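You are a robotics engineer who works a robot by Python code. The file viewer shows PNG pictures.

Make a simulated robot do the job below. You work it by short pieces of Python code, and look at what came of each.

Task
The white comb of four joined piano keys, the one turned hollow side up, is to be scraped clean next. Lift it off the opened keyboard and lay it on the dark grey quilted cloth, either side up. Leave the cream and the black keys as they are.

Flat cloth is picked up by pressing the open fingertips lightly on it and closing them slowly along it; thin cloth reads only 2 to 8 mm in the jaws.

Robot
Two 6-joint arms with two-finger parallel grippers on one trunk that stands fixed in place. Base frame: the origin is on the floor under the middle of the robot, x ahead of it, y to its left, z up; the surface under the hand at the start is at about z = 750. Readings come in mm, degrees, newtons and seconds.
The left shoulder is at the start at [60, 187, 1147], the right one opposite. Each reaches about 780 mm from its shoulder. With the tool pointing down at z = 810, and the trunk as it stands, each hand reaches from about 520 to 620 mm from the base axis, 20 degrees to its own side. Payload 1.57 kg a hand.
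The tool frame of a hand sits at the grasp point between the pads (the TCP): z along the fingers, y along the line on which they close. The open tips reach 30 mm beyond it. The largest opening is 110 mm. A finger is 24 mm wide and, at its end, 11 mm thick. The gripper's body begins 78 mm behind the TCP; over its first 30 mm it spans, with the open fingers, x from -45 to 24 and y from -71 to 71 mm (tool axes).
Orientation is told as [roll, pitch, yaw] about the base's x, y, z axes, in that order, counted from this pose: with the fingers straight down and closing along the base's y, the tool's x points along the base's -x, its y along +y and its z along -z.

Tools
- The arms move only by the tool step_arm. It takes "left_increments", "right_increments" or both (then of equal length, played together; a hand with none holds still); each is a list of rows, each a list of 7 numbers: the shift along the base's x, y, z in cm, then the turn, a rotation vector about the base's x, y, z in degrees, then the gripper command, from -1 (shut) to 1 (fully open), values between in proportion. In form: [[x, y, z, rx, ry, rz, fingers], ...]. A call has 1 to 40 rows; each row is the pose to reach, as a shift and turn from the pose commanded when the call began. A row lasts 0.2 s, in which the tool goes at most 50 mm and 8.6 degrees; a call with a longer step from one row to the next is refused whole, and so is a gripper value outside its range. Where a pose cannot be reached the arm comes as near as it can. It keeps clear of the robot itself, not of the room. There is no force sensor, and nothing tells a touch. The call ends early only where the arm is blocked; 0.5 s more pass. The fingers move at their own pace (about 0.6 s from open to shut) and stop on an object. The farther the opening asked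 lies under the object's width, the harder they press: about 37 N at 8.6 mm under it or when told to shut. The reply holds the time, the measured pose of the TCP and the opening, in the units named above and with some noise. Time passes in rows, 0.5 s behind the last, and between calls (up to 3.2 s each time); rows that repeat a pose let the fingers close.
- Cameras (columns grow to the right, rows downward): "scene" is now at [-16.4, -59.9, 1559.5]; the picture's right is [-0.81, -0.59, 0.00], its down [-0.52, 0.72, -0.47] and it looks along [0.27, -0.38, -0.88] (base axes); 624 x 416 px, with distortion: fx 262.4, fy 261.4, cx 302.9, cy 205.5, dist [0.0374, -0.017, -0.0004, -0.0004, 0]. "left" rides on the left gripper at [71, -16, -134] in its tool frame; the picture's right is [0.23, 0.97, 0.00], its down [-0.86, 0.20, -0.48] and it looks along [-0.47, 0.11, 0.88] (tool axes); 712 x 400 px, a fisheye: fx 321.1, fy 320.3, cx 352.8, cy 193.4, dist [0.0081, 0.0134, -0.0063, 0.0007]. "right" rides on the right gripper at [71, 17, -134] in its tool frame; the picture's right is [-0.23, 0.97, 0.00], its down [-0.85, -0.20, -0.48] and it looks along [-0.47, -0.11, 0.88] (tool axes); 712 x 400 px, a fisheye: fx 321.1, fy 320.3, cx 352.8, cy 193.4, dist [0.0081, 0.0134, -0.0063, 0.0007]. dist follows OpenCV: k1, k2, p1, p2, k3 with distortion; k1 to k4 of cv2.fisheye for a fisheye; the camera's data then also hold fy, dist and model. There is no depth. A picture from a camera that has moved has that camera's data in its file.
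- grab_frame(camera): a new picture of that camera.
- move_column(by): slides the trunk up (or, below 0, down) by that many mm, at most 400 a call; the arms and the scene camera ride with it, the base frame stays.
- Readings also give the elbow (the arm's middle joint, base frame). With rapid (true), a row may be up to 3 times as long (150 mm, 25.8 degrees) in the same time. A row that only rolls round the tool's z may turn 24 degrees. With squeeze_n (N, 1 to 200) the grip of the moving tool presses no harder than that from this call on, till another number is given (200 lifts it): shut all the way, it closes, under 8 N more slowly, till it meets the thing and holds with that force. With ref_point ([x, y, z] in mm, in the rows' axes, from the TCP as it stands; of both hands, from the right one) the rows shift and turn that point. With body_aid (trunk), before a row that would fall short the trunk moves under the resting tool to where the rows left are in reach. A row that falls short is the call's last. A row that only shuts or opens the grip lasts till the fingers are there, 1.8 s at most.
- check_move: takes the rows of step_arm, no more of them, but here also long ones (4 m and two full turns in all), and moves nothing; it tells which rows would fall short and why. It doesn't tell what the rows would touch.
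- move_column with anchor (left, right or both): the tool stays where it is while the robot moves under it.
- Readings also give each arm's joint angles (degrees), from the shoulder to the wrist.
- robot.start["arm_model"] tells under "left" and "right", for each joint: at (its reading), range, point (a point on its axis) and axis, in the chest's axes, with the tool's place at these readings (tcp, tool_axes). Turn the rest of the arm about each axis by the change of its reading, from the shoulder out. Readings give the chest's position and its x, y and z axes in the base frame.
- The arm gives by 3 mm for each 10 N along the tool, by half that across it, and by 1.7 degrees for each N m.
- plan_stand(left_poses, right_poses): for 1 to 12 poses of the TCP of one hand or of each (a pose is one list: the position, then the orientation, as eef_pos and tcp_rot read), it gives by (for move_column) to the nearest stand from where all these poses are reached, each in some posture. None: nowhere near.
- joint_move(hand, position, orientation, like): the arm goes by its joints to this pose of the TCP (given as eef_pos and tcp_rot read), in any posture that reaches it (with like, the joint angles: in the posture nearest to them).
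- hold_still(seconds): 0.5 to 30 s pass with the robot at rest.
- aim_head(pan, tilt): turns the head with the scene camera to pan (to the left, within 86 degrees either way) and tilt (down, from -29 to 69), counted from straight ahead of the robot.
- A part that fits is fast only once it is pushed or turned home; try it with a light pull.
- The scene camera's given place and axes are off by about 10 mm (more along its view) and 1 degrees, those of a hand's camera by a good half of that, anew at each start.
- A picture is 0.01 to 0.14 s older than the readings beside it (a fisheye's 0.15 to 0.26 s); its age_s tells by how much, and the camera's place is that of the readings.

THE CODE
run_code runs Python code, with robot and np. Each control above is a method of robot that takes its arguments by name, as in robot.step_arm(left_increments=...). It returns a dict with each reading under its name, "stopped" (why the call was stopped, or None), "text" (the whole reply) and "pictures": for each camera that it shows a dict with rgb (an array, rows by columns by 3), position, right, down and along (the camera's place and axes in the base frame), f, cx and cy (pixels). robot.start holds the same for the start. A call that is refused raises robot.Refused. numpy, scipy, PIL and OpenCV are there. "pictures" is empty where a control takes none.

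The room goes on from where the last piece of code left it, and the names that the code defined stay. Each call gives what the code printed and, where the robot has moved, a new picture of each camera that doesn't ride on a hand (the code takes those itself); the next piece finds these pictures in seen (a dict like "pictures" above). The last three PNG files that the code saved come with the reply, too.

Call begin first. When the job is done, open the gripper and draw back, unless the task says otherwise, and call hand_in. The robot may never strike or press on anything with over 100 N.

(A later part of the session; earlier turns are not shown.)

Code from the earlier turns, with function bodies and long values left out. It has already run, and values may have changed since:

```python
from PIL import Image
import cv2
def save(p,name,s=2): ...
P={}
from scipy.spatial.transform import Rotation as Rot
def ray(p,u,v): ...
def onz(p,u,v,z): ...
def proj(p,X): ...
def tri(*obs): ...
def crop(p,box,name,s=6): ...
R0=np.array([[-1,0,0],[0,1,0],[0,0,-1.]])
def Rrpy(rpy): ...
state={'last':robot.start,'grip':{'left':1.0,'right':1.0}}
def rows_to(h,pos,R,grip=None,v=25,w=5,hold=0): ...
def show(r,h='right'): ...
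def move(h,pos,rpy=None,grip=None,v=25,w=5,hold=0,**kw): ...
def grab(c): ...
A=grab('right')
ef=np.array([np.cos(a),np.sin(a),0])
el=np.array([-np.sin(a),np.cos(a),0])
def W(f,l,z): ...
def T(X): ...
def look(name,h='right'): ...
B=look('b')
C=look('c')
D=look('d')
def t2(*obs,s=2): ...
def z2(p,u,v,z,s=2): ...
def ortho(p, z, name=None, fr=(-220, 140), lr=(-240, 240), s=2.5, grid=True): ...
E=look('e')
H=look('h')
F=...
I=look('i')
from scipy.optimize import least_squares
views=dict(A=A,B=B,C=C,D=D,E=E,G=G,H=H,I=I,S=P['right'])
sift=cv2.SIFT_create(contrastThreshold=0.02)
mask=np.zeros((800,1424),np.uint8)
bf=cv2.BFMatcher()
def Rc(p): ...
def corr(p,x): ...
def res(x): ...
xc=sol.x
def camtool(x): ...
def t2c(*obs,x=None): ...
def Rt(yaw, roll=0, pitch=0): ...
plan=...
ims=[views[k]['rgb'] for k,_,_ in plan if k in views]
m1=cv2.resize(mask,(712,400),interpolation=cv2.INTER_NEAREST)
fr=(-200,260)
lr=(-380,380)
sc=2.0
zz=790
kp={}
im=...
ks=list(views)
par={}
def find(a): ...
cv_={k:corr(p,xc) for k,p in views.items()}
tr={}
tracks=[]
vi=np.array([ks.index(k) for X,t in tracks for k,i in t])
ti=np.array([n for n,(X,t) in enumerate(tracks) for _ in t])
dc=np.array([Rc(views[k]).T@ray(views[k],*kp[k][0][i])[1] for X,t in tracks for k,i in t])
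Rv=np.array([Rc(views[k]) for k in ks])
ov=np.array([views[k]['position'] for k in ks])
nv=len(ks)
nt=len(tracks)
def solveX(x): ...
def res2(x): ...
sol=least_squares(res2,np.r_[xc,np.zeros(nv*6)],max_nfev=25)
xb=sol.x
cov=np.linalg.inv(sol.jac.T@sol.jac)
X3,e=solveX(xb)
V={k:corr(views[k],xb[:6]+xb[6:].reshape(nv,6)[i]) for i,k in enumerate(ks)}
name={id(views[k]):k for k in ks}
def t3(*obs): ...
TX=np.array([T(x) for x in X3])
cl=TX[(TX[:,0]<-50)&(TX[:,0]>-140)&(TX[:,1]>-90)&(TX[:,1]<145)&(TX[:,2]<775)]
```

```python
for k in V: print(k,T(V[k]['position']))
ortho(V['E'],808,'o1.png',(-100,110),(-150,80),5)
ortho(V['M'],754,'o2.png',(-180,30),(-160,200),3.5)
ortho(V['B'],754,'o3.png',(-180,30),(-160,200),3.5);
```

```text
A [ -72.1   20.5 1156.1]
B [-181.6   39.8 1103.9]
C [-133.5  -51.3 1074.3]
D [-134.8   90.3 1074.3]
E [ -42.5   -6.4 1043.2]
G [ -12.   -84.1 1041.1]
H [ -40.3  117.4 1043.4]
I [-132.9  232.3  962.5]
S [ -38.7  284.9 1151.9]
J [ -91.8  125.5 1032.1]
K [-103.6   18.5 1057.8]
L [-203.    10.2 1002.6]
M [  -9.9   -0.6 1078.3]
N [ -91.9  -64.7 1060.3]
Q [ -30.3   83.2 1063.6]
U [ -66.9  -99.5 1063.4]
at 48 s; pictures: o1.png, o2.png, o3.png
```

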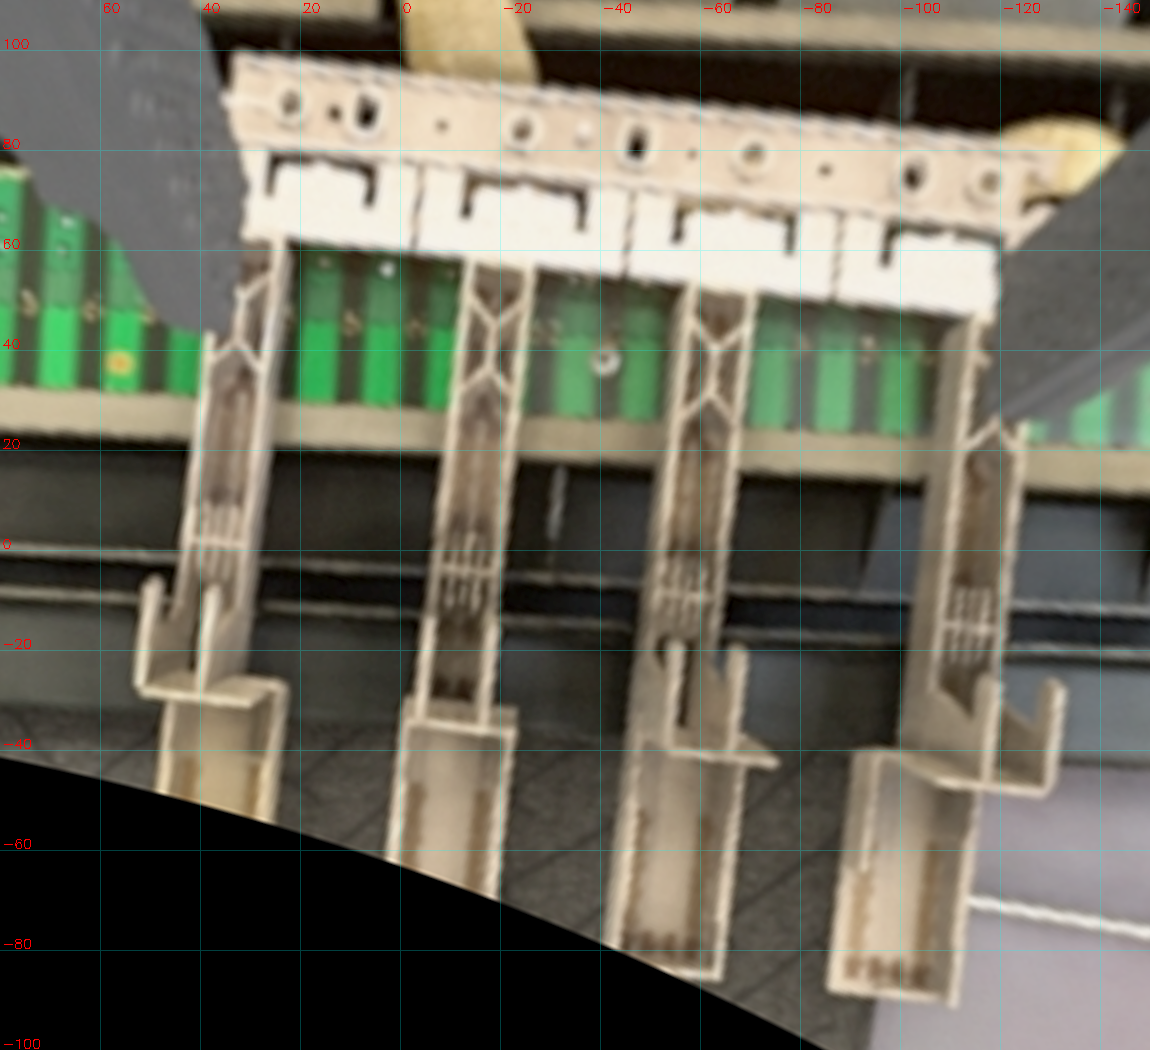

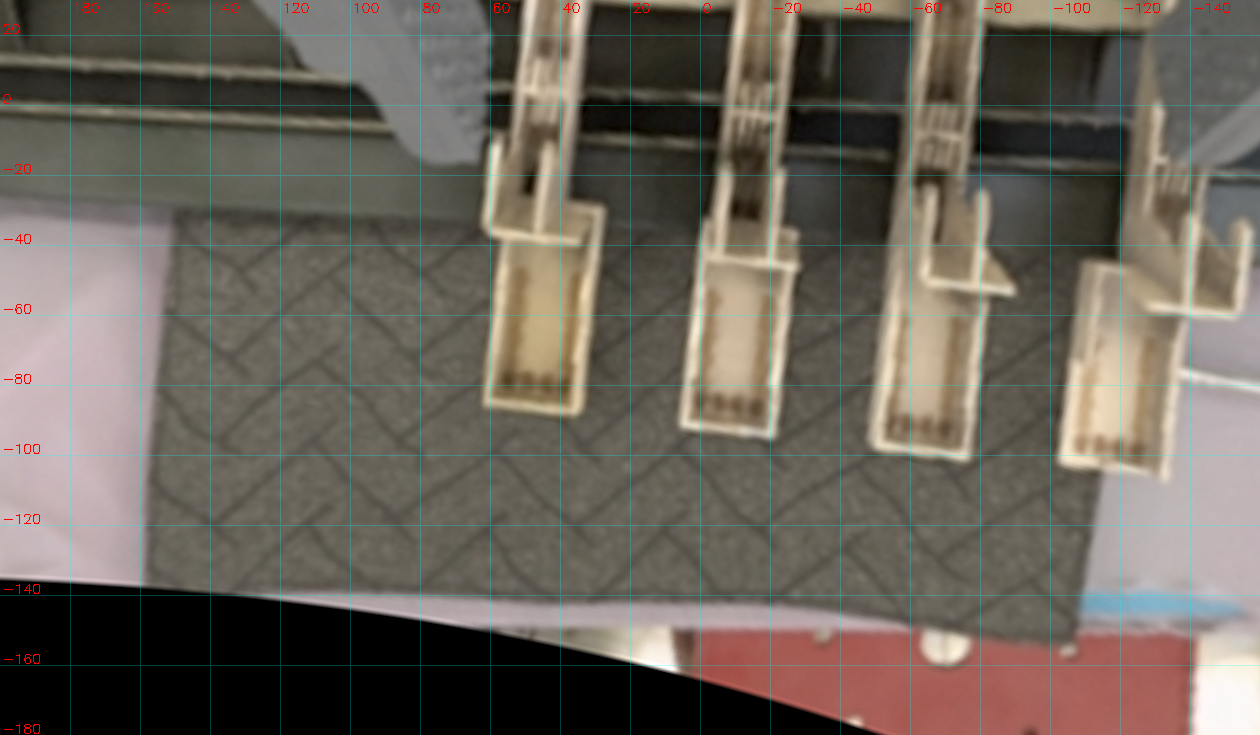

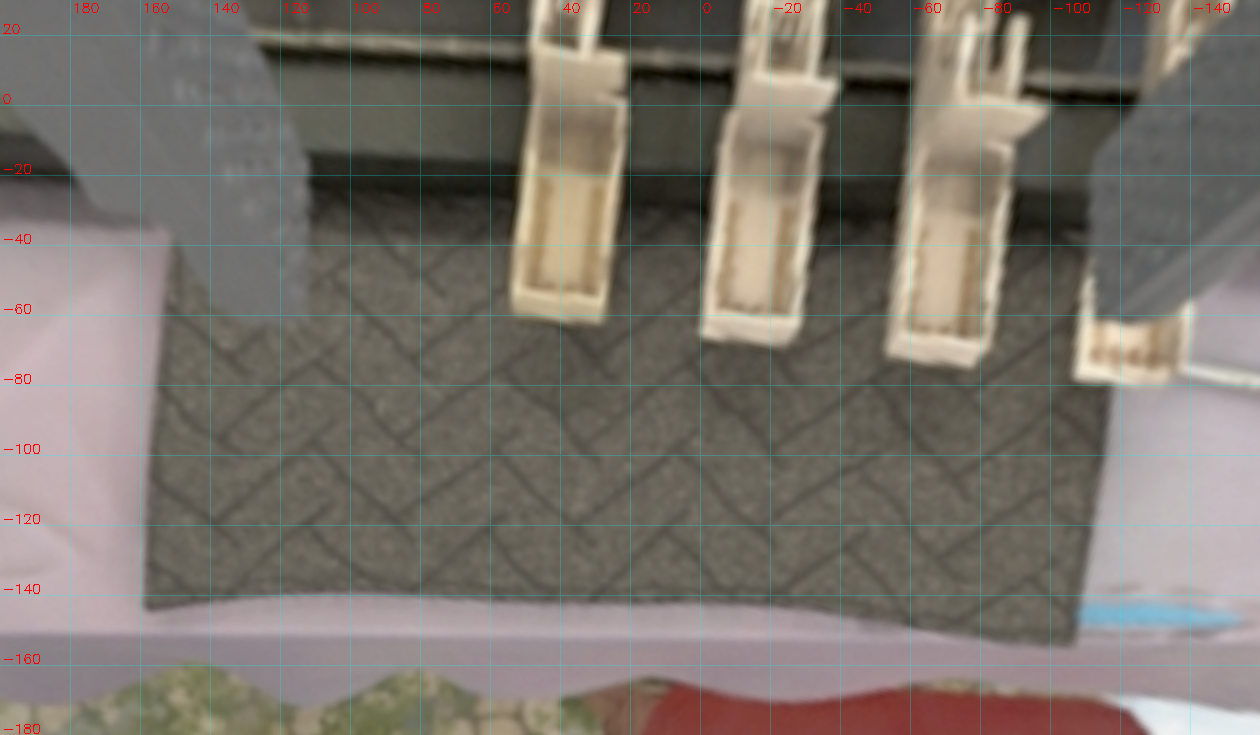

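```python
xm=xb[:6]
def lookc(name=None):
    robot.hold_still(seconds=0.6); p=corr(grab('right'),xm)
    if name: save(p,name+'.png')
    return p
g=lambda mm: mm/110*2-1
move('right',W(6,-36.4,920),[0,0,-48],grip=g(74),w=7)
r=move('right',W(6,-36.4,868),[0,0,-48],v=15,hold=2); print(T(r['right_eef_pos']))
p1=lookc('a'); ortho(p1,808,'o1.png',(-100,110),(-150,80),5);
```

```text
t 50.8 stopped None pos [110.4, -629.8, 920.5] rot [0.0, 0.0, -48.4] open 74.0 J [83.6, 48.4, 0.0, 84.3, 0.2, 47.1, -35.5] chest [-0.4, -3.2, 1147.5]
t 52.1 stopped None pos [108.3, -630.3, 871.3] rot [0.2, -0.2, -48.2] open 74.0 J [83.9, 55.1, 0.0, 84.1, 0.4, 40.7, -36.1] chest [-0.5, -3.1, 1147.5]
[  4.1 -37.  871.3]
at 53 s; pictures: scene, a.png, o1.png
```

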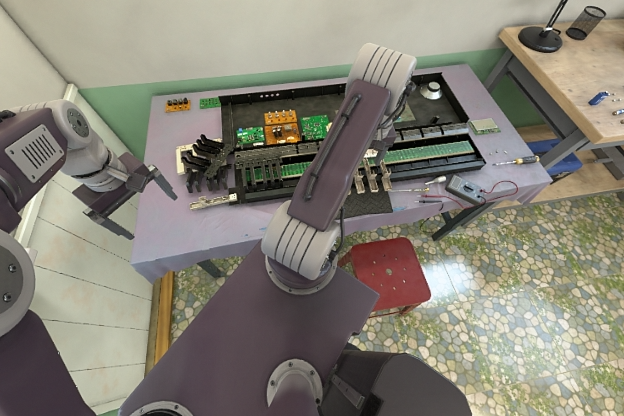

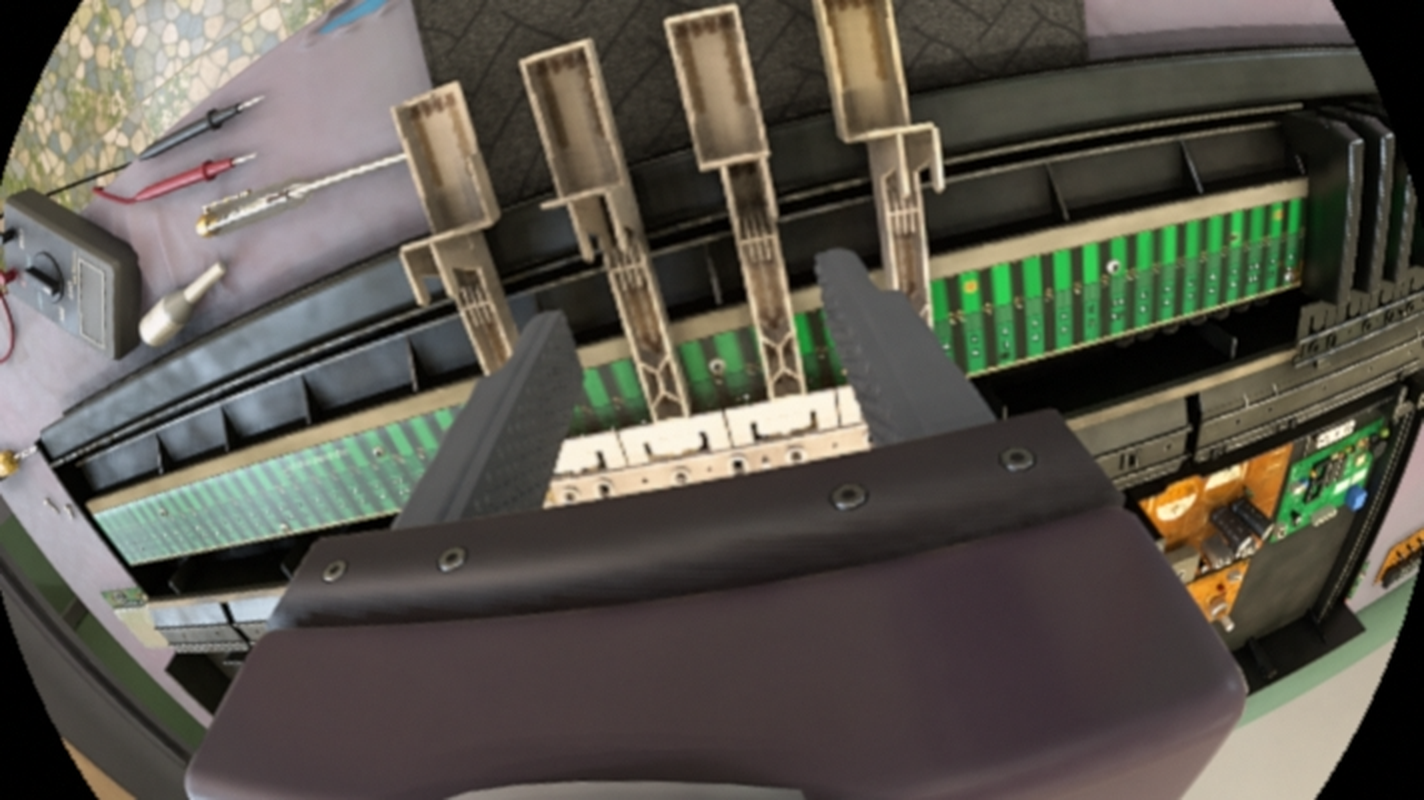

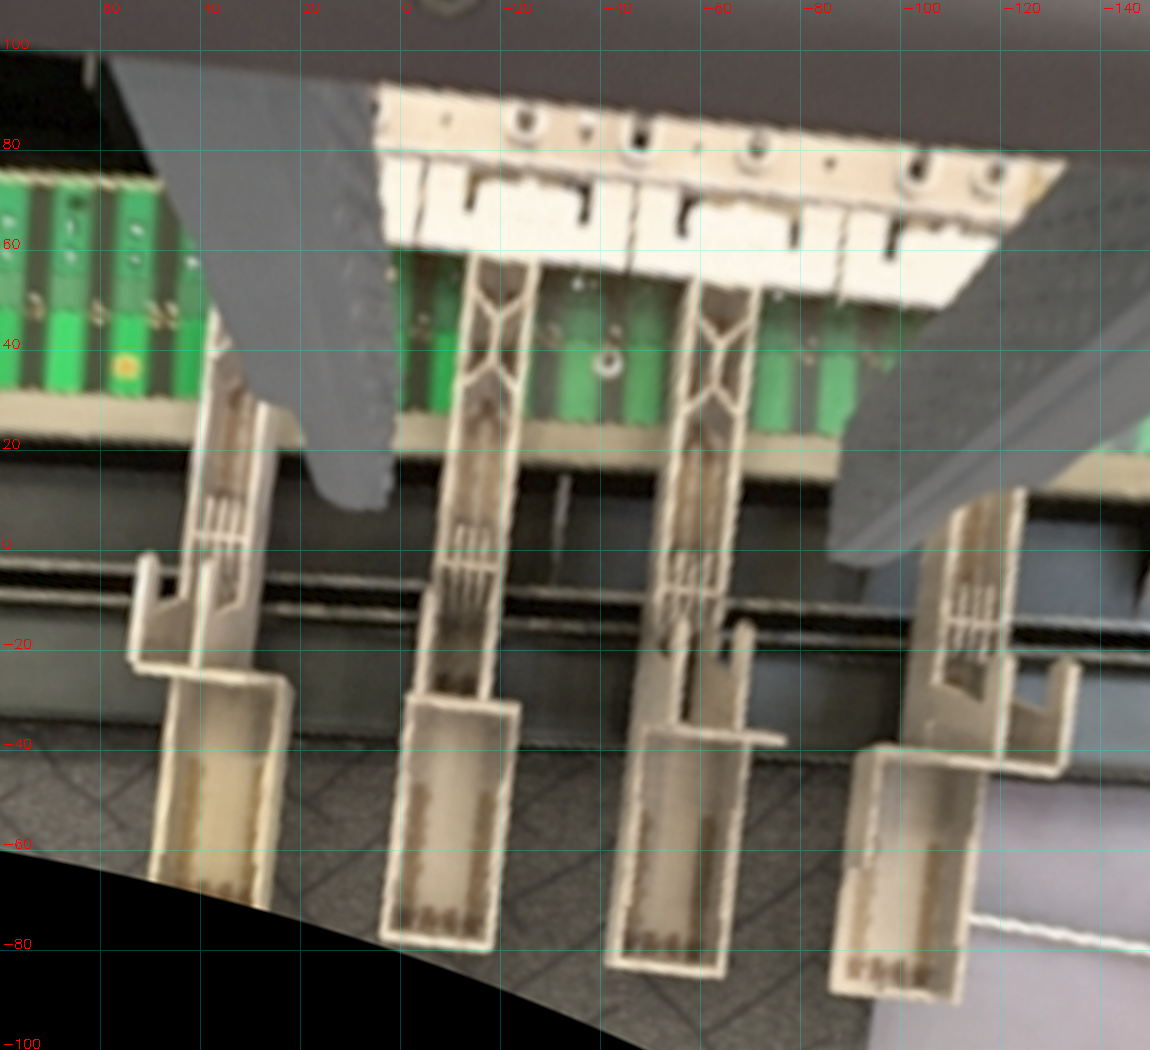

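```python
def meas(n=3):
    rs=[robot.hold_still(seconds=0.5) for _ in range(n)]
    return np.mean([r['right_eef_pos'] for r in rs],0),np.mean([r['right_tcp_rot'] for r in rs],0),rs[-1]['right_opening']
m,ro,op=meas(); print(T(m),ro)
move('right',W(6,-36.8,840),[0,0,-48],v=8,hold=2)
m,ro,op=meas(); print(T(m),ro)
err=W(6,-36.8,840)-m
move('right',W(6,-36.8,829)+err,[0,0,-48],v=4,hold=2)
m,ro,op=meas(); print(T(m),ro)
p2=lookc('a'); crop(p2,(230,40,490,240),'b.png',5)
```

```text
[  4.2 -37.1 871.4] [  0.2  -0.2 -48.2]
t 55.6 stopped None pos [109.0, -631.9, 841.9] rot [0.1, -0.2, -48.2] open 74.0 J [83.8, 59.4, 0.0, 82.6, 0.4, 37.8, -36.0] chest [-0.5, -3.0, 1147.5]
[  5.7 -37.7 841.9] [  0.2  -0.2 -48.2]
t 58.4 stopped None pos [108.5, -631.2, 828.9] rot [0.2, -0.2, -48.2] open 74.0 J [83.8, 61.3, 0.0, 82.0, 0.4, 36.6, -36.0] chest [-0.5, -3.1, 1147.5]
[  4.9 -37.6 829.1] [  0.2  -0.2 -48.2]
at 61 s; pictures: scene, a.png, b.png
```

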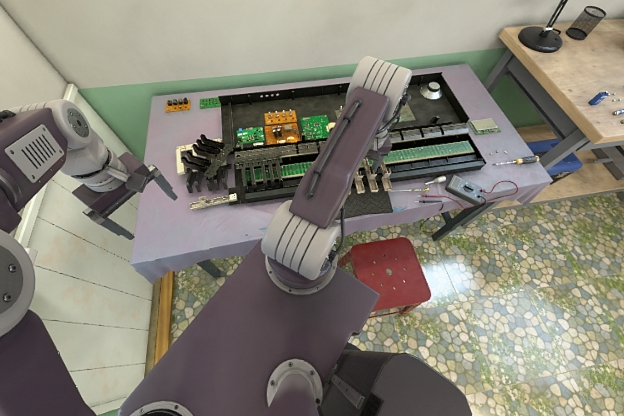

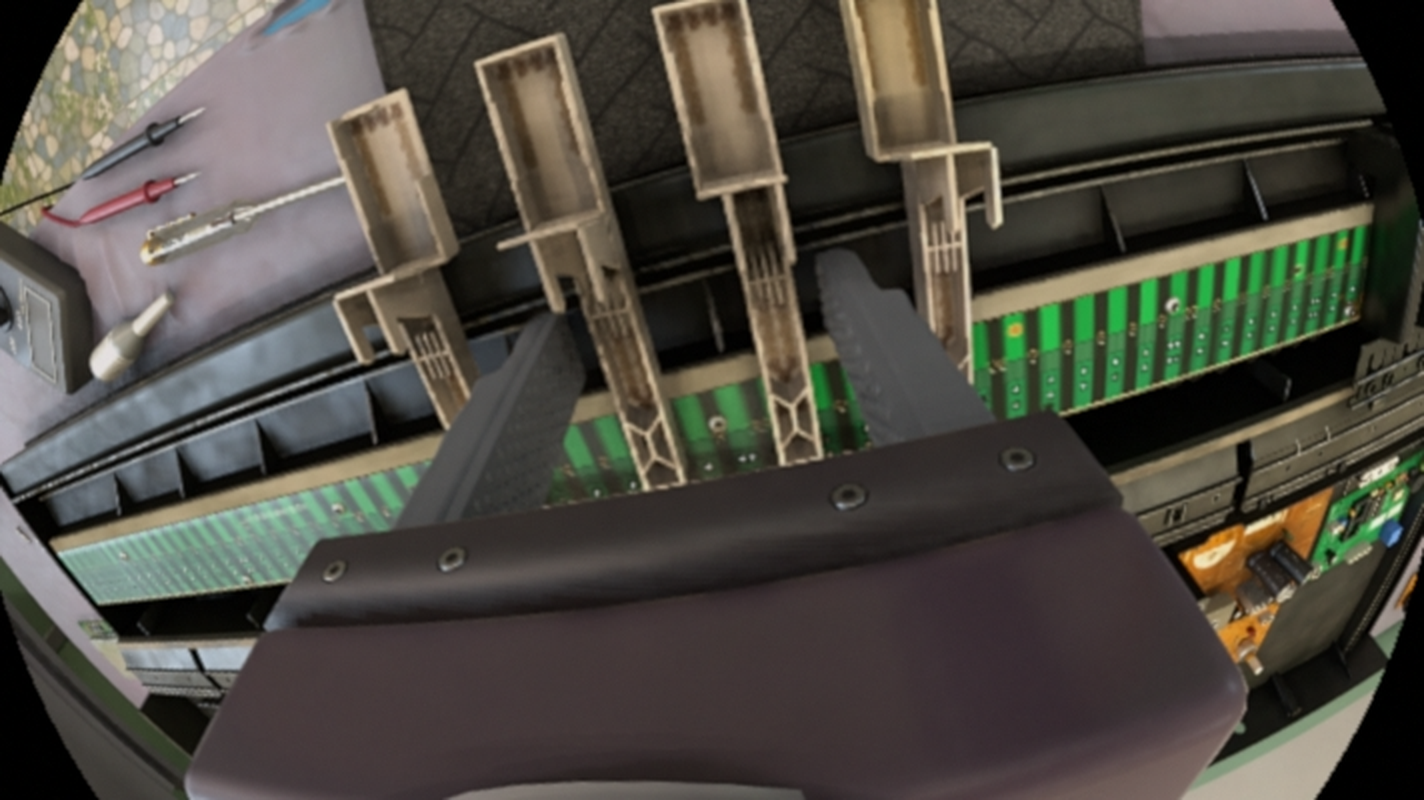

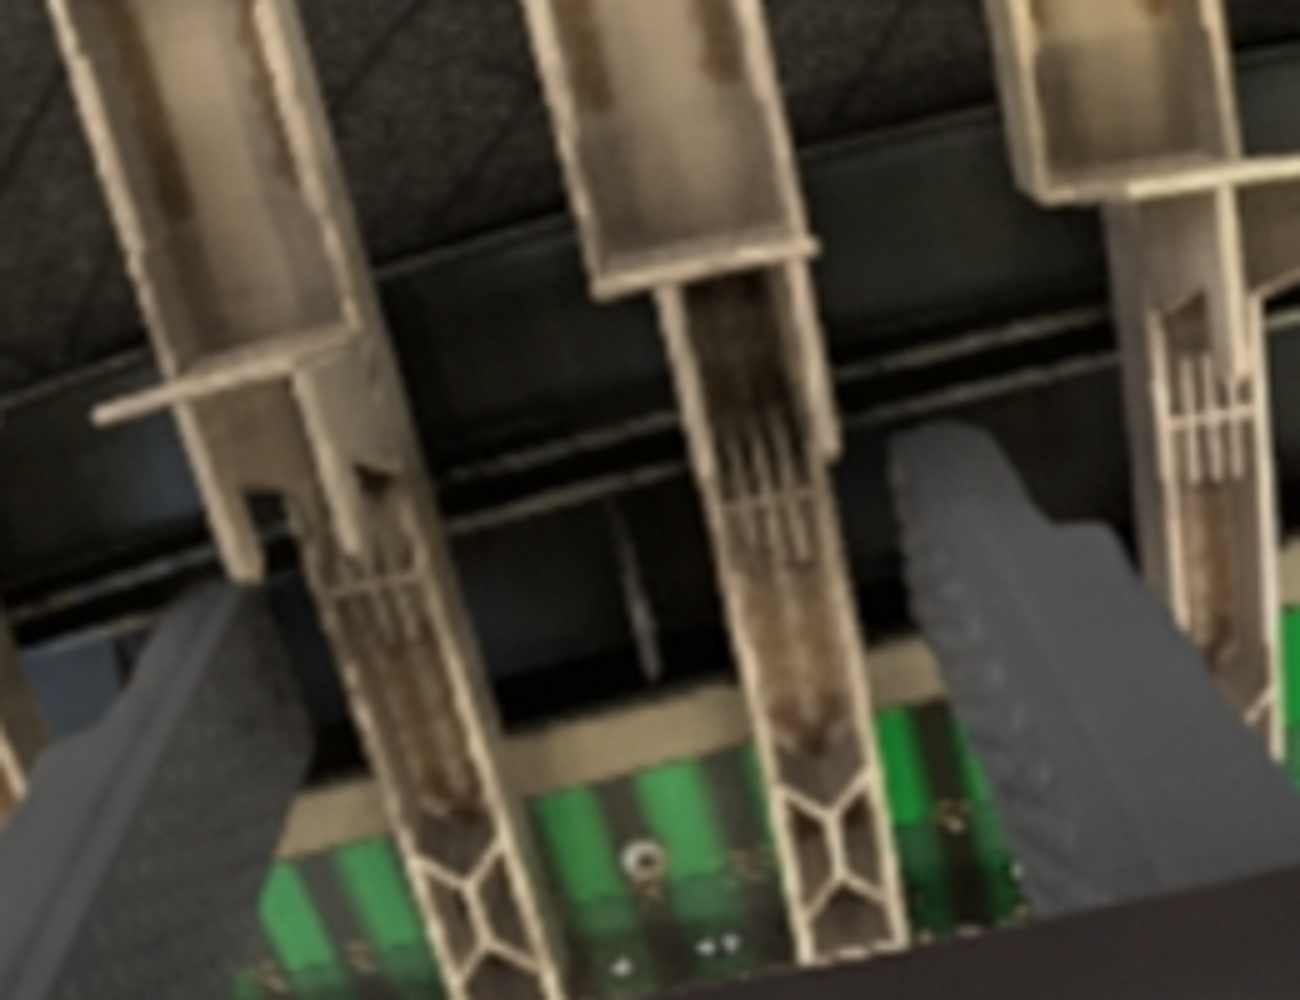

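```python
c0=state['cmd']['right'][0]+np.array([0,0,-1.])
move('right',c0,grip=g(64),hold=3,squeeze_n=14)
move('right',c0,grip=-1,hold=8,squeeze_n=14)
mg,rog,op=meas(); print(T(mg),rog,op)
p3=lookc('a')
move('right',c0+np.array([0,0,15]),v=3,hold=2)
p4=lookc('b')
```

```text
t 61.4 stopped None pos [110.2, -632.2, 827.6] rot [0.3, 0.0, -48.1] open 64.1 J [83.9, 61.6, 0.0, 81.6, 0.3, 36.8, -36.0] chest [-0.5, -3.1, 1147.5]
t 64.2 stopped None pos [110.3, -631.8, 827.5] rot [0.3, 0.1, -48.1] open 57.7 J [83.8, 61.5, 0.0, 81.7, 0.2, 36.8, -35.8] chest [-0.5, -3.2, 1147.5]
[  6.8 -36.8 827.5] [  0.2   0.2 -48.1] 57.7
t 67.7 stopped None pos [108.6, -630.6, 841.3] rot [0.2, 0.2, -48.1] open 57.7 J [83.9, 59.5, 0.0, 82.2, 0.1, 38.5, -35.8] chest [-0.5, -3.2, 1147.5]
at 68 s; pictures: scene, a.png, b.png
```

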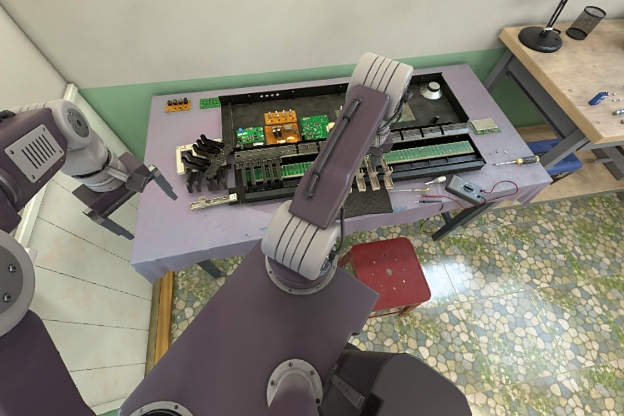

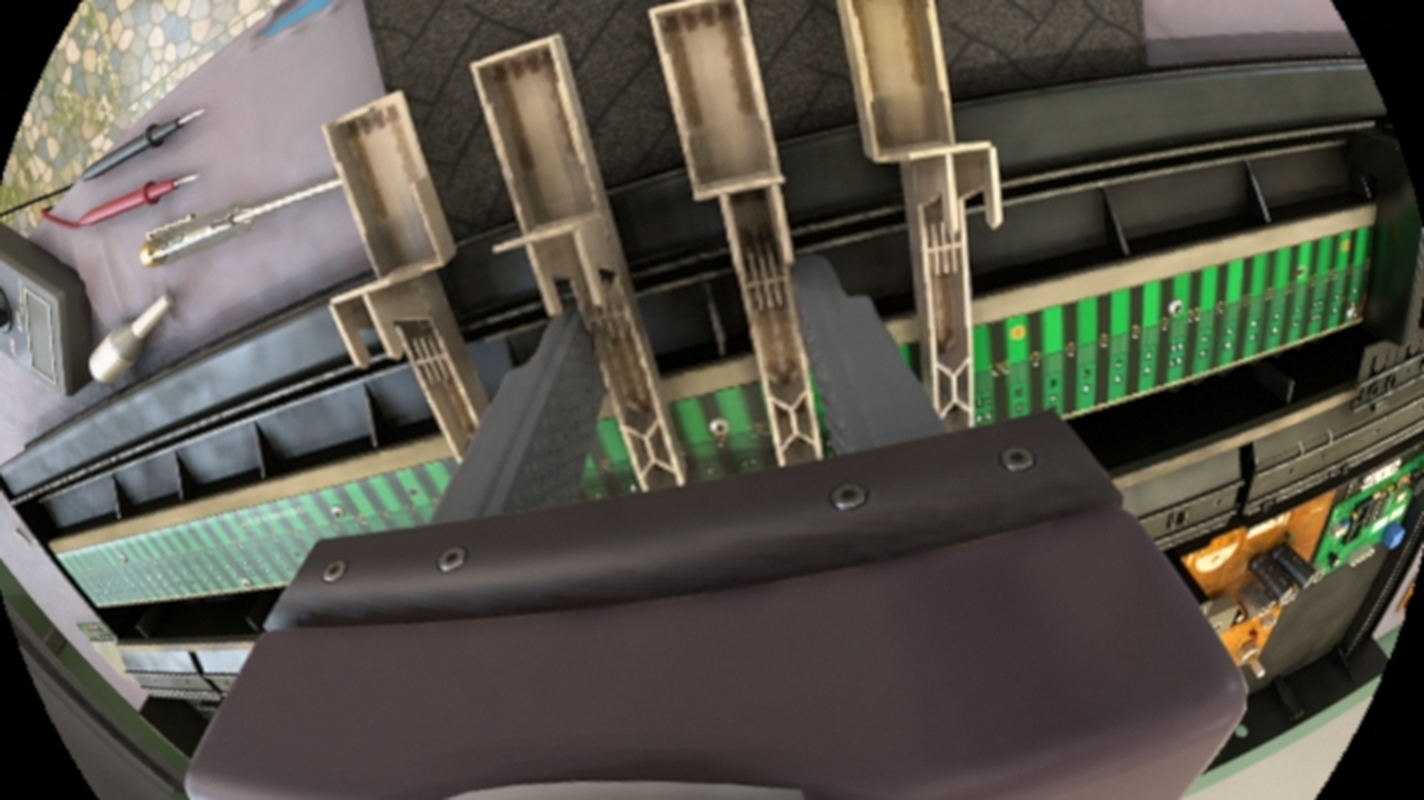

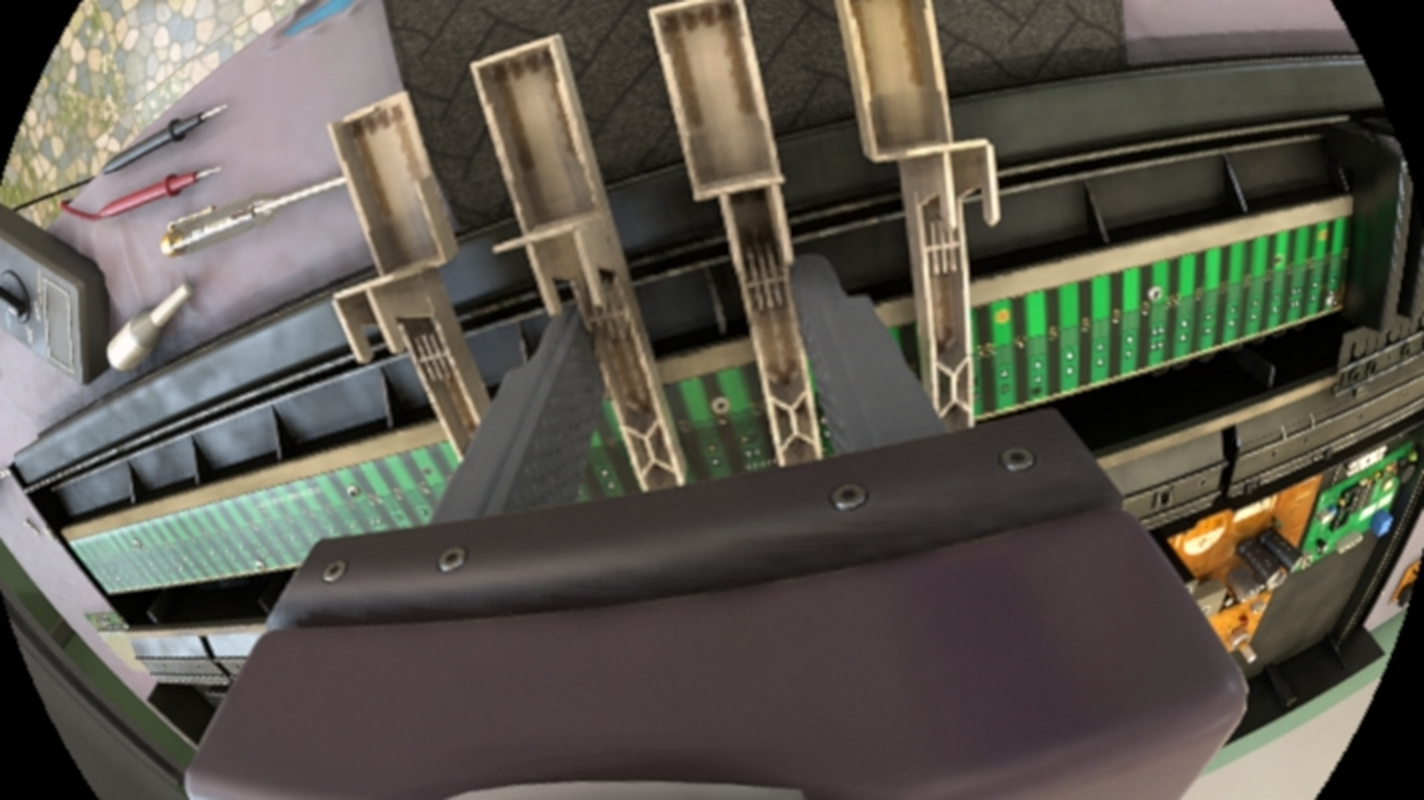

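```python
print('face foot from I', z2(V['I'],1053,318,754), z2(V['I'],800,263,754), z2(V['I'],1300,400,750))
move('right',c0+np.array([0,0,65]),v=8)
rows=rows_to('right',W(-125,8,880),Rrpy([0,0,-134]),v=10,w=4); print(len(rows),robot.check_move(right_increments=rows)['text'])
move('right',W(-125,8,880),[0,0,-134],v=10,w=4,hold=2)
p5=lookc('a')
ortho(V['I'],754,'o1.png',(-80,30),(-40,260),4);ortho(V['L'],754,'o2.png',(-80,30),(-40,260),4);
```

```text
face foot from I [-24.4 150.  754. ] [-28.2  21.4 754. ] [-14.9 245.3 750. ]
t 70.2 stopped None pos [108.0, -631.4, 892.2] rot [0.2, 0.2, -48.1] open 57.7 J [83.9, 52.3, 0.0, 83.8, 0.1, 44.1, -35.9] chest [-0.5, -3.1, 1147.5]
22 every row is in reach
t 75.2 stopped None pos [41.5, -510.0, 881.0] rot [-0.1, 0.2, -134.0] open 57.7 J [93.4, 38.5, 0.0, 121.3, -0.1, 20.3, 40.7] chest [-0.9, -2.7, 1147.5]
at 76 s; pictures: scene, a.png, o1.png, o2.png
```

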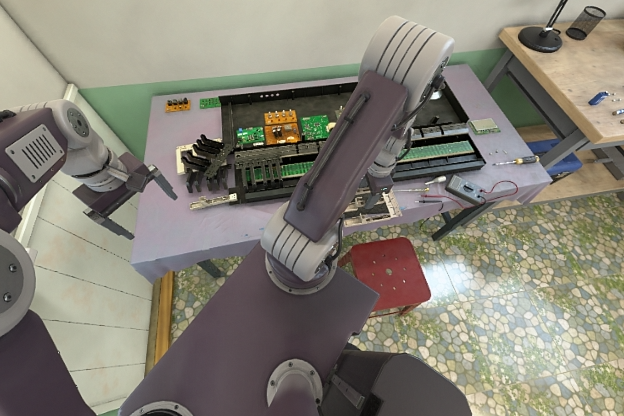

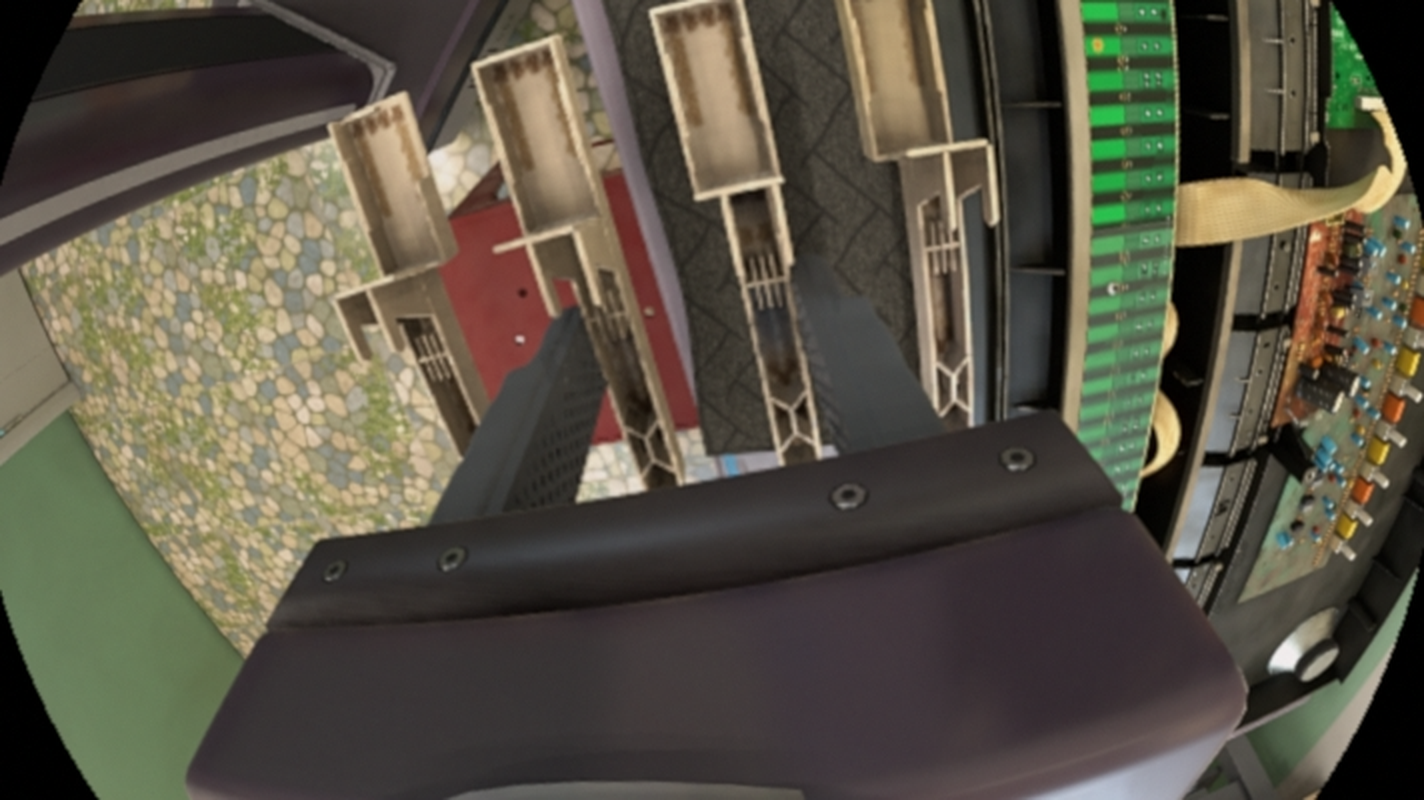

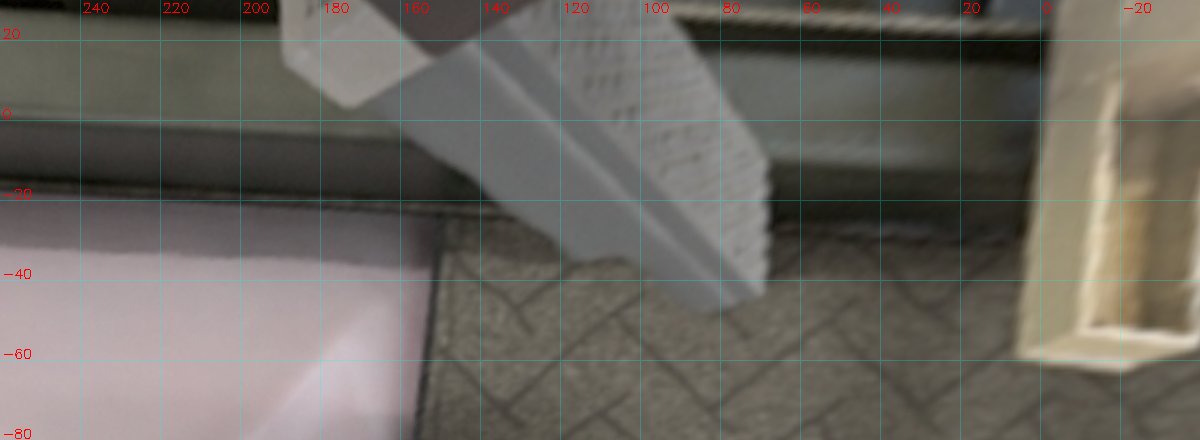

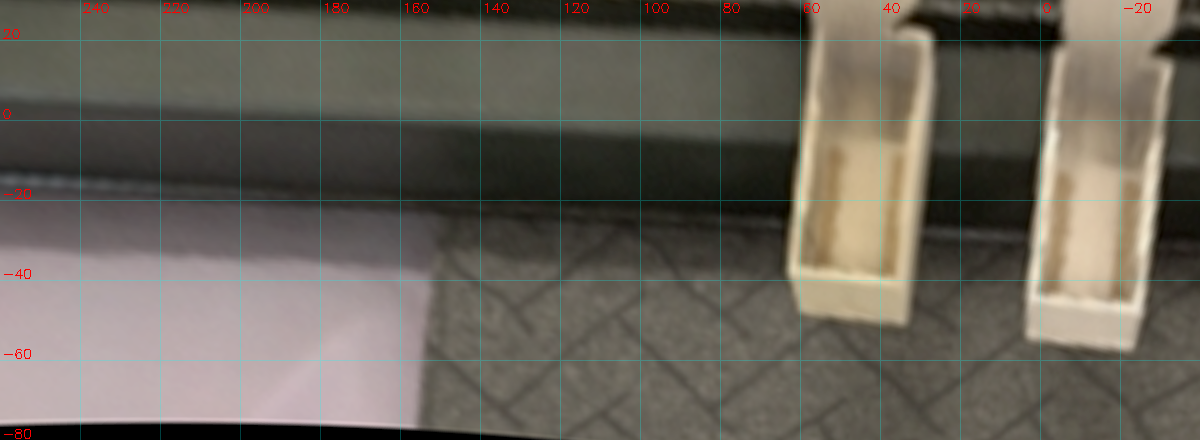

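```python
ims=[]
for k,p in [('H',V['H']),('M',V['M']),('Q',V['Q']),('p1',p1),('p4',p4),('L',V['L']),('p5',p5)]:
    im=ortho(p,787,None,(-55,-15),(-130,170),4.5,False); im=(255*(im/255.)**0.7).astype(np.uint8).copy()
    for l in range(-130,170,10):
        f=-35.5+0.048*l; cv2.circle(im,(int((170-l)*4.5),int((-15-f)*4.5)),1,(255,0,0),-1)
    cv2.putText(im,k,(5,20),0,0.7,(255,255,0),2); ims.append(im)
Image.fromarray(np.vstack(ims)).save('o1.png')
m,ro,op=meas(); print(T(m),ro,op)
```

```text
[-125.8    7.7  881. ] [  -0.1    0.2 -134. ] 57.7
at 77 s; pictures: scene, o1.png
```

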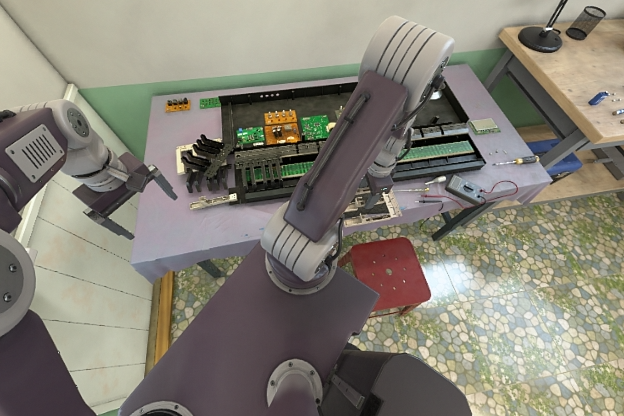

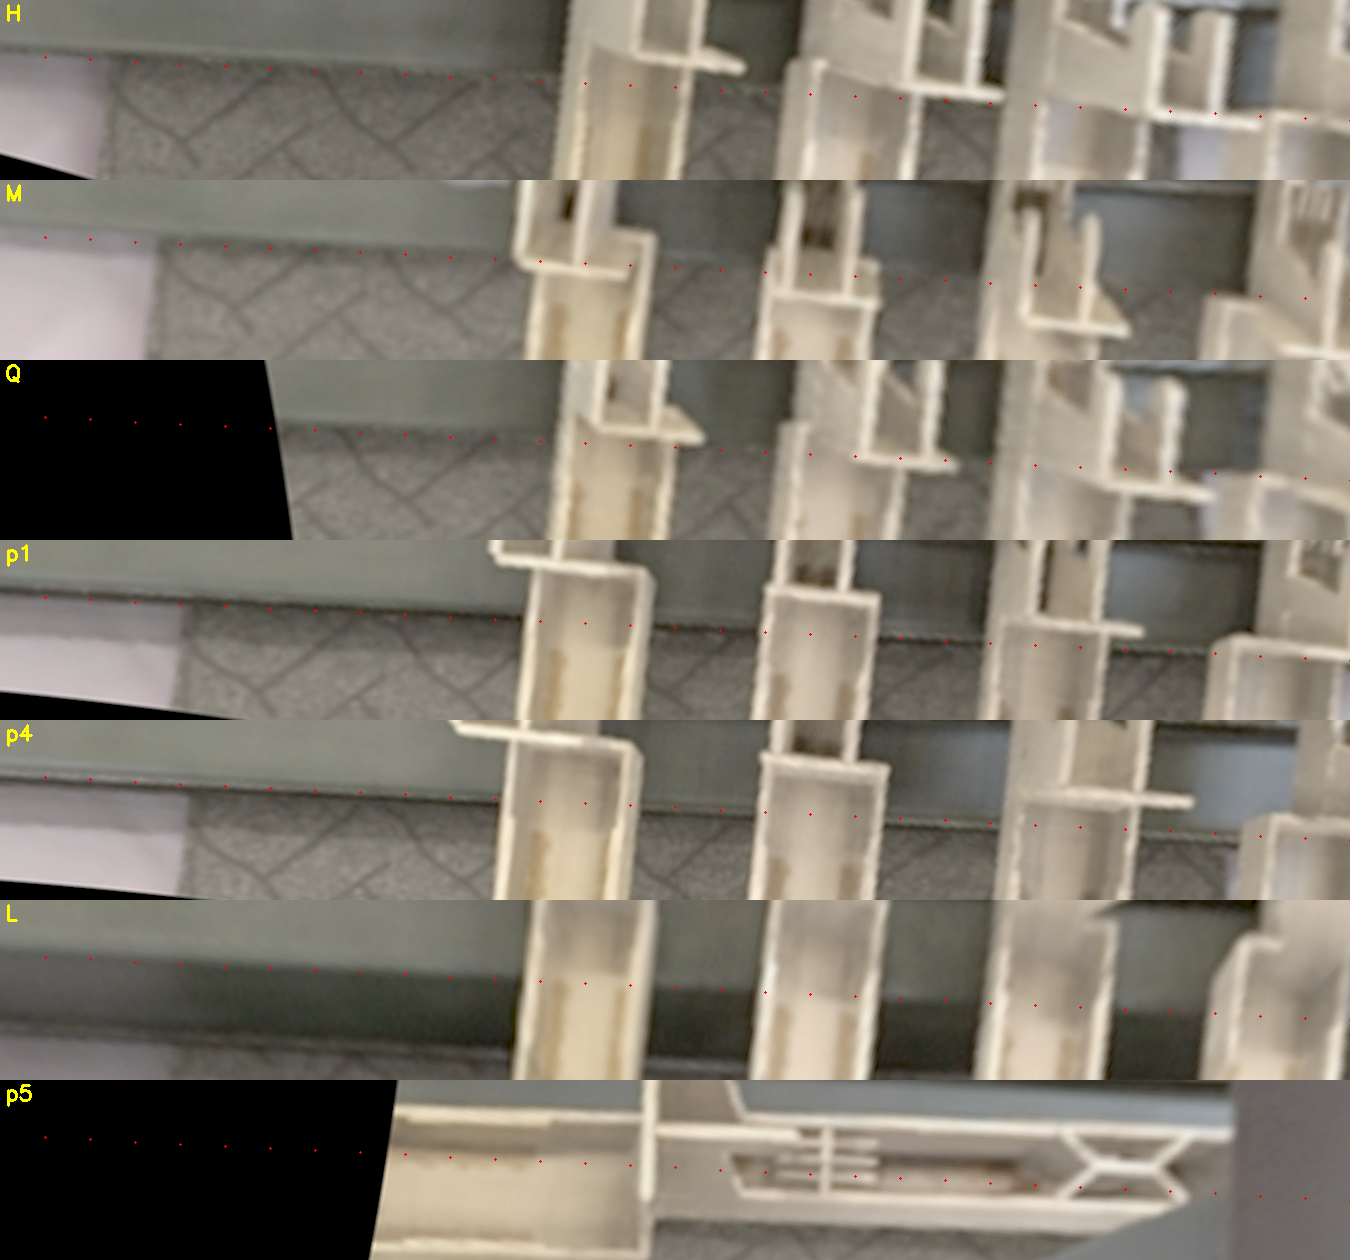

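```python
tgt=lambda z: W(-120.5,8,z)
off=np.zeros(3)
move('right',tgt(835)+off,[0,0,-136],v=8,hold=2)
m,ro,op=meas(2); print(T(m),ro,op); off+=tgt(835)-m
move('right',tgt(826)+off,[0,0,-136],v=4,hold=2)
m,ro,op=meas(2); print(T(m),ro,op)
p6=lookc('a')
```

```text
t 79.1 stopped None pos [43.7, -514.0, 835.0] rot [-0.2, 0.1, -135.7] open 57.7 J [92.8, 47.5, 0.0, 118.8, -0.6, 13.6, 43.5] chest [-0.8, -2.7, 1147.5]
[-121.7    6.2  834.9] [  -0.2    0.1 -135.7] 57.7
t 81.3 stopped None pos [46.1, -513.4, 826.6] rot [-0.2, 0.1, -135.7] open 57.7 J [92.4, 49.0, 0.0, 118.6, -0.6, 12.4, 43.9] chest [-0.8, -2.8, 1147.5]
[-120.4    8.3  826.6] [  -0.2    0.1 -135.7] 57.7
at 83 s; pictures: scene, a.png
```

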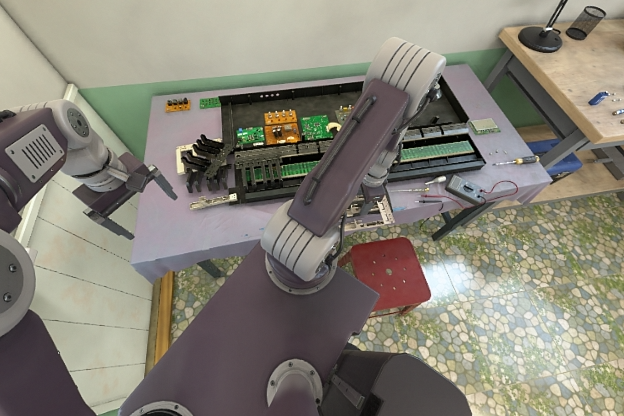

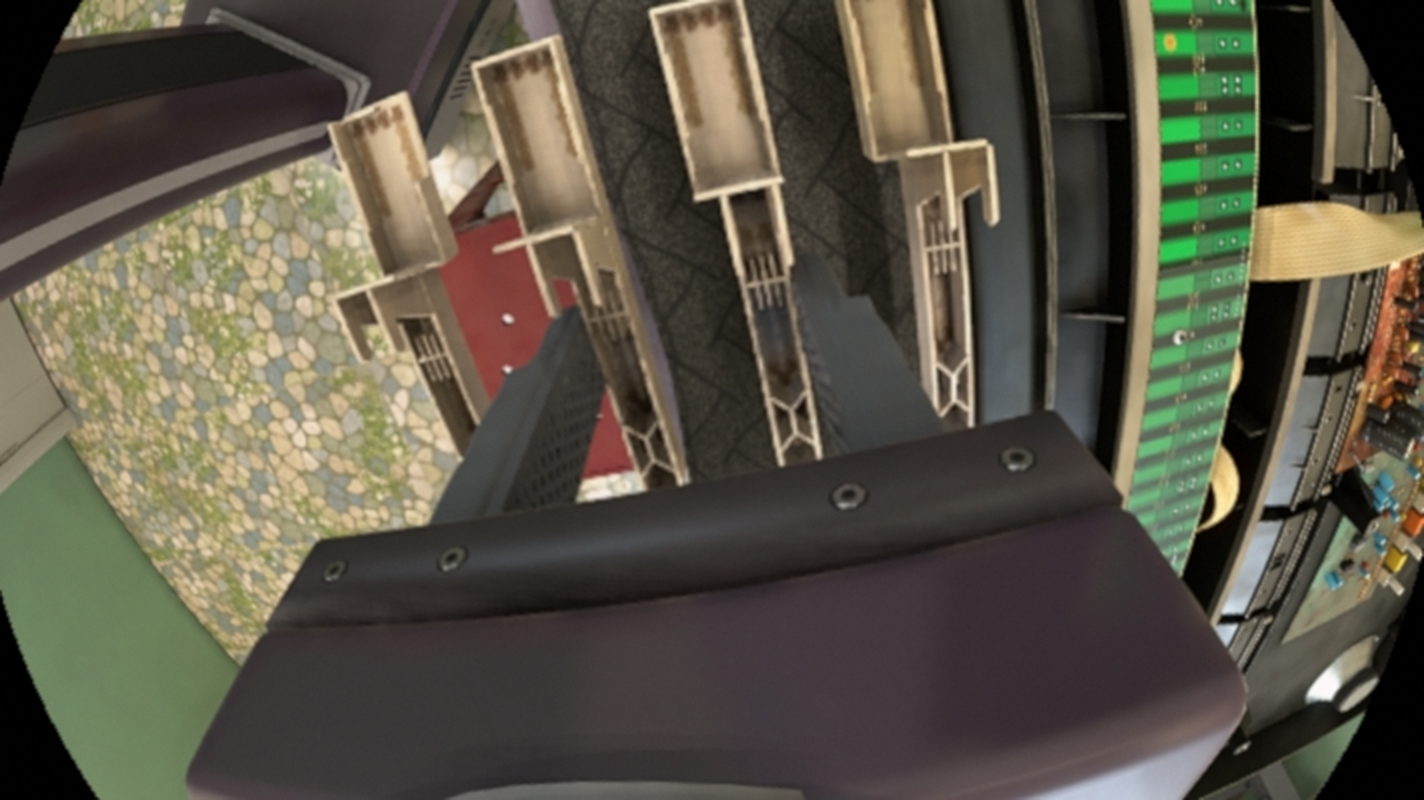

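```python
def track(p,q):
    out={}
    a=cv2.resize(cv2.cvtColor(p['rgb'],cv2.COLOR_RGB2GRAY),None,fx=4,fy=4,interpolation=cv2.INTER_CUBIC).astype(np.float32)
    b=cv2.resize(cv2.cvtColor(q['rgb'],cv2.COLOR_RGB2GRAY),None,fx=4,fy=4,interpolation=cv2.INTER_CUBIC).astype(np.float32)
    for n,(u,v,r) in dict(k1hook=(945,160,22),k1X=(953,380,16),k2=(735,190,28),k2X=(797,420,18),k3=(560,235,22),k4=(385,282,22)).items():
        u*=2;v*=2;r*=2;s=30
        res_=cv2.matchTemplate(b[v-r-s:v+r+s,u-r-s:u+r+s],a[v-r:v+r,u-r:u+r],cv2.TM_CCOEFF_NORMED)
        y,x=np.unravel_index(res_.argmax(),res_.shape); out[n]=((x-s)/4,(y-s)/4)
    return {k:(float(a),float(b)) for k,(a,b) in out.items()}
for z in [815,805,797,791]:
    move('right',tgt(z)+off,[0,0,-136],v=3,hold=1)
    m,ro,op=meas(1); q=lookc(); d=track(p6,q); print(T(m),ro,d)
    if max(abs(np.array(list(d.values()))).ravel())>1.1: break
save(q,'a.png')
```

```text
t 84.0 stopped None pos [45.6, -513.0, 817.0] rot [-0.2, 0.1, -135.7] open 57.7 J [92.3, 51.0, 0.0, 118.1, -0.7, 10.9, 44.1] chest [-0.7, -2.9, 1147.5]
[-121.1    8.3  817.1] [  -0.2    0.1 -135.7] {'k1hook': (0.0, 0.0), 'k1X': (0.0, 0.0), 'k2': (0.0, 0.0), 'k2X': (0.0, 0.0), 'k3': (0.0, 0.0), 'k4': (0.0, 0.0)}
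t 86.3 stopped None pos [45.2, -513.4, 805.2] rot [-0.2, 0.1, -135.7] open 57.7 J [92.3, 52.9, 0.0, 117.2, -0.8, 10.0, 44.2] chest [-0.8, -3.0, 1147.5]
[-121.     7.8  805.3] [  -0.2    0.1 -135.7] {'k1hook': (0.0, 0.0), 'k1X': (0.0, 0.0), 'k2': (0.0, 0.0), 'k2X': (0.0, 0.0), 'k3': (0.0, 0.0), 'k4': (0.0, 0.0)}
t 88.3 stopped None pos [44.6, -512.7, 798.5] rot [-0.2, 0.1, -135.7] open 57.7 J [92.4, 54.4, 0.0, 116.7, -0.8, 8.8, 44.1] chest [-0.8, -3.0, 1147.5]
[-121.9    7.8  798.6] [  -0.2    0.1 -135.7] {'k1hook': (0.0, 0.0), 'k1X': (0.0, 0.0), 'k2': (0.0, 0.0), 'k2X': (0.0, 0.0), 'k3': (0.0, 0.0), 'k4': (0.0, 0.0)}
t 90.1 stopped None pos [47.0, -511.5, 791.8] rot [-0.2, 0.1, -135.7] open 57.7 J [92.3, 55.6, 0.0, 116.2, -1.0, 8.3, 44.4] chest [-0.8, -3.0, 1147.5]
[-120.9   10.2  792.1] [  -0.2    0.1 -135.7] {'k1hook': (0.0, 0.0), 'k1X': (0.0, 0.0), 'k2': (0.0, 0.0), 'k2X': (0.0, 0.0), 'k3': (0.0, 0.0), 'k4': (0.0, 0.0)}
at 91 s; pictures: scene, a.png
```

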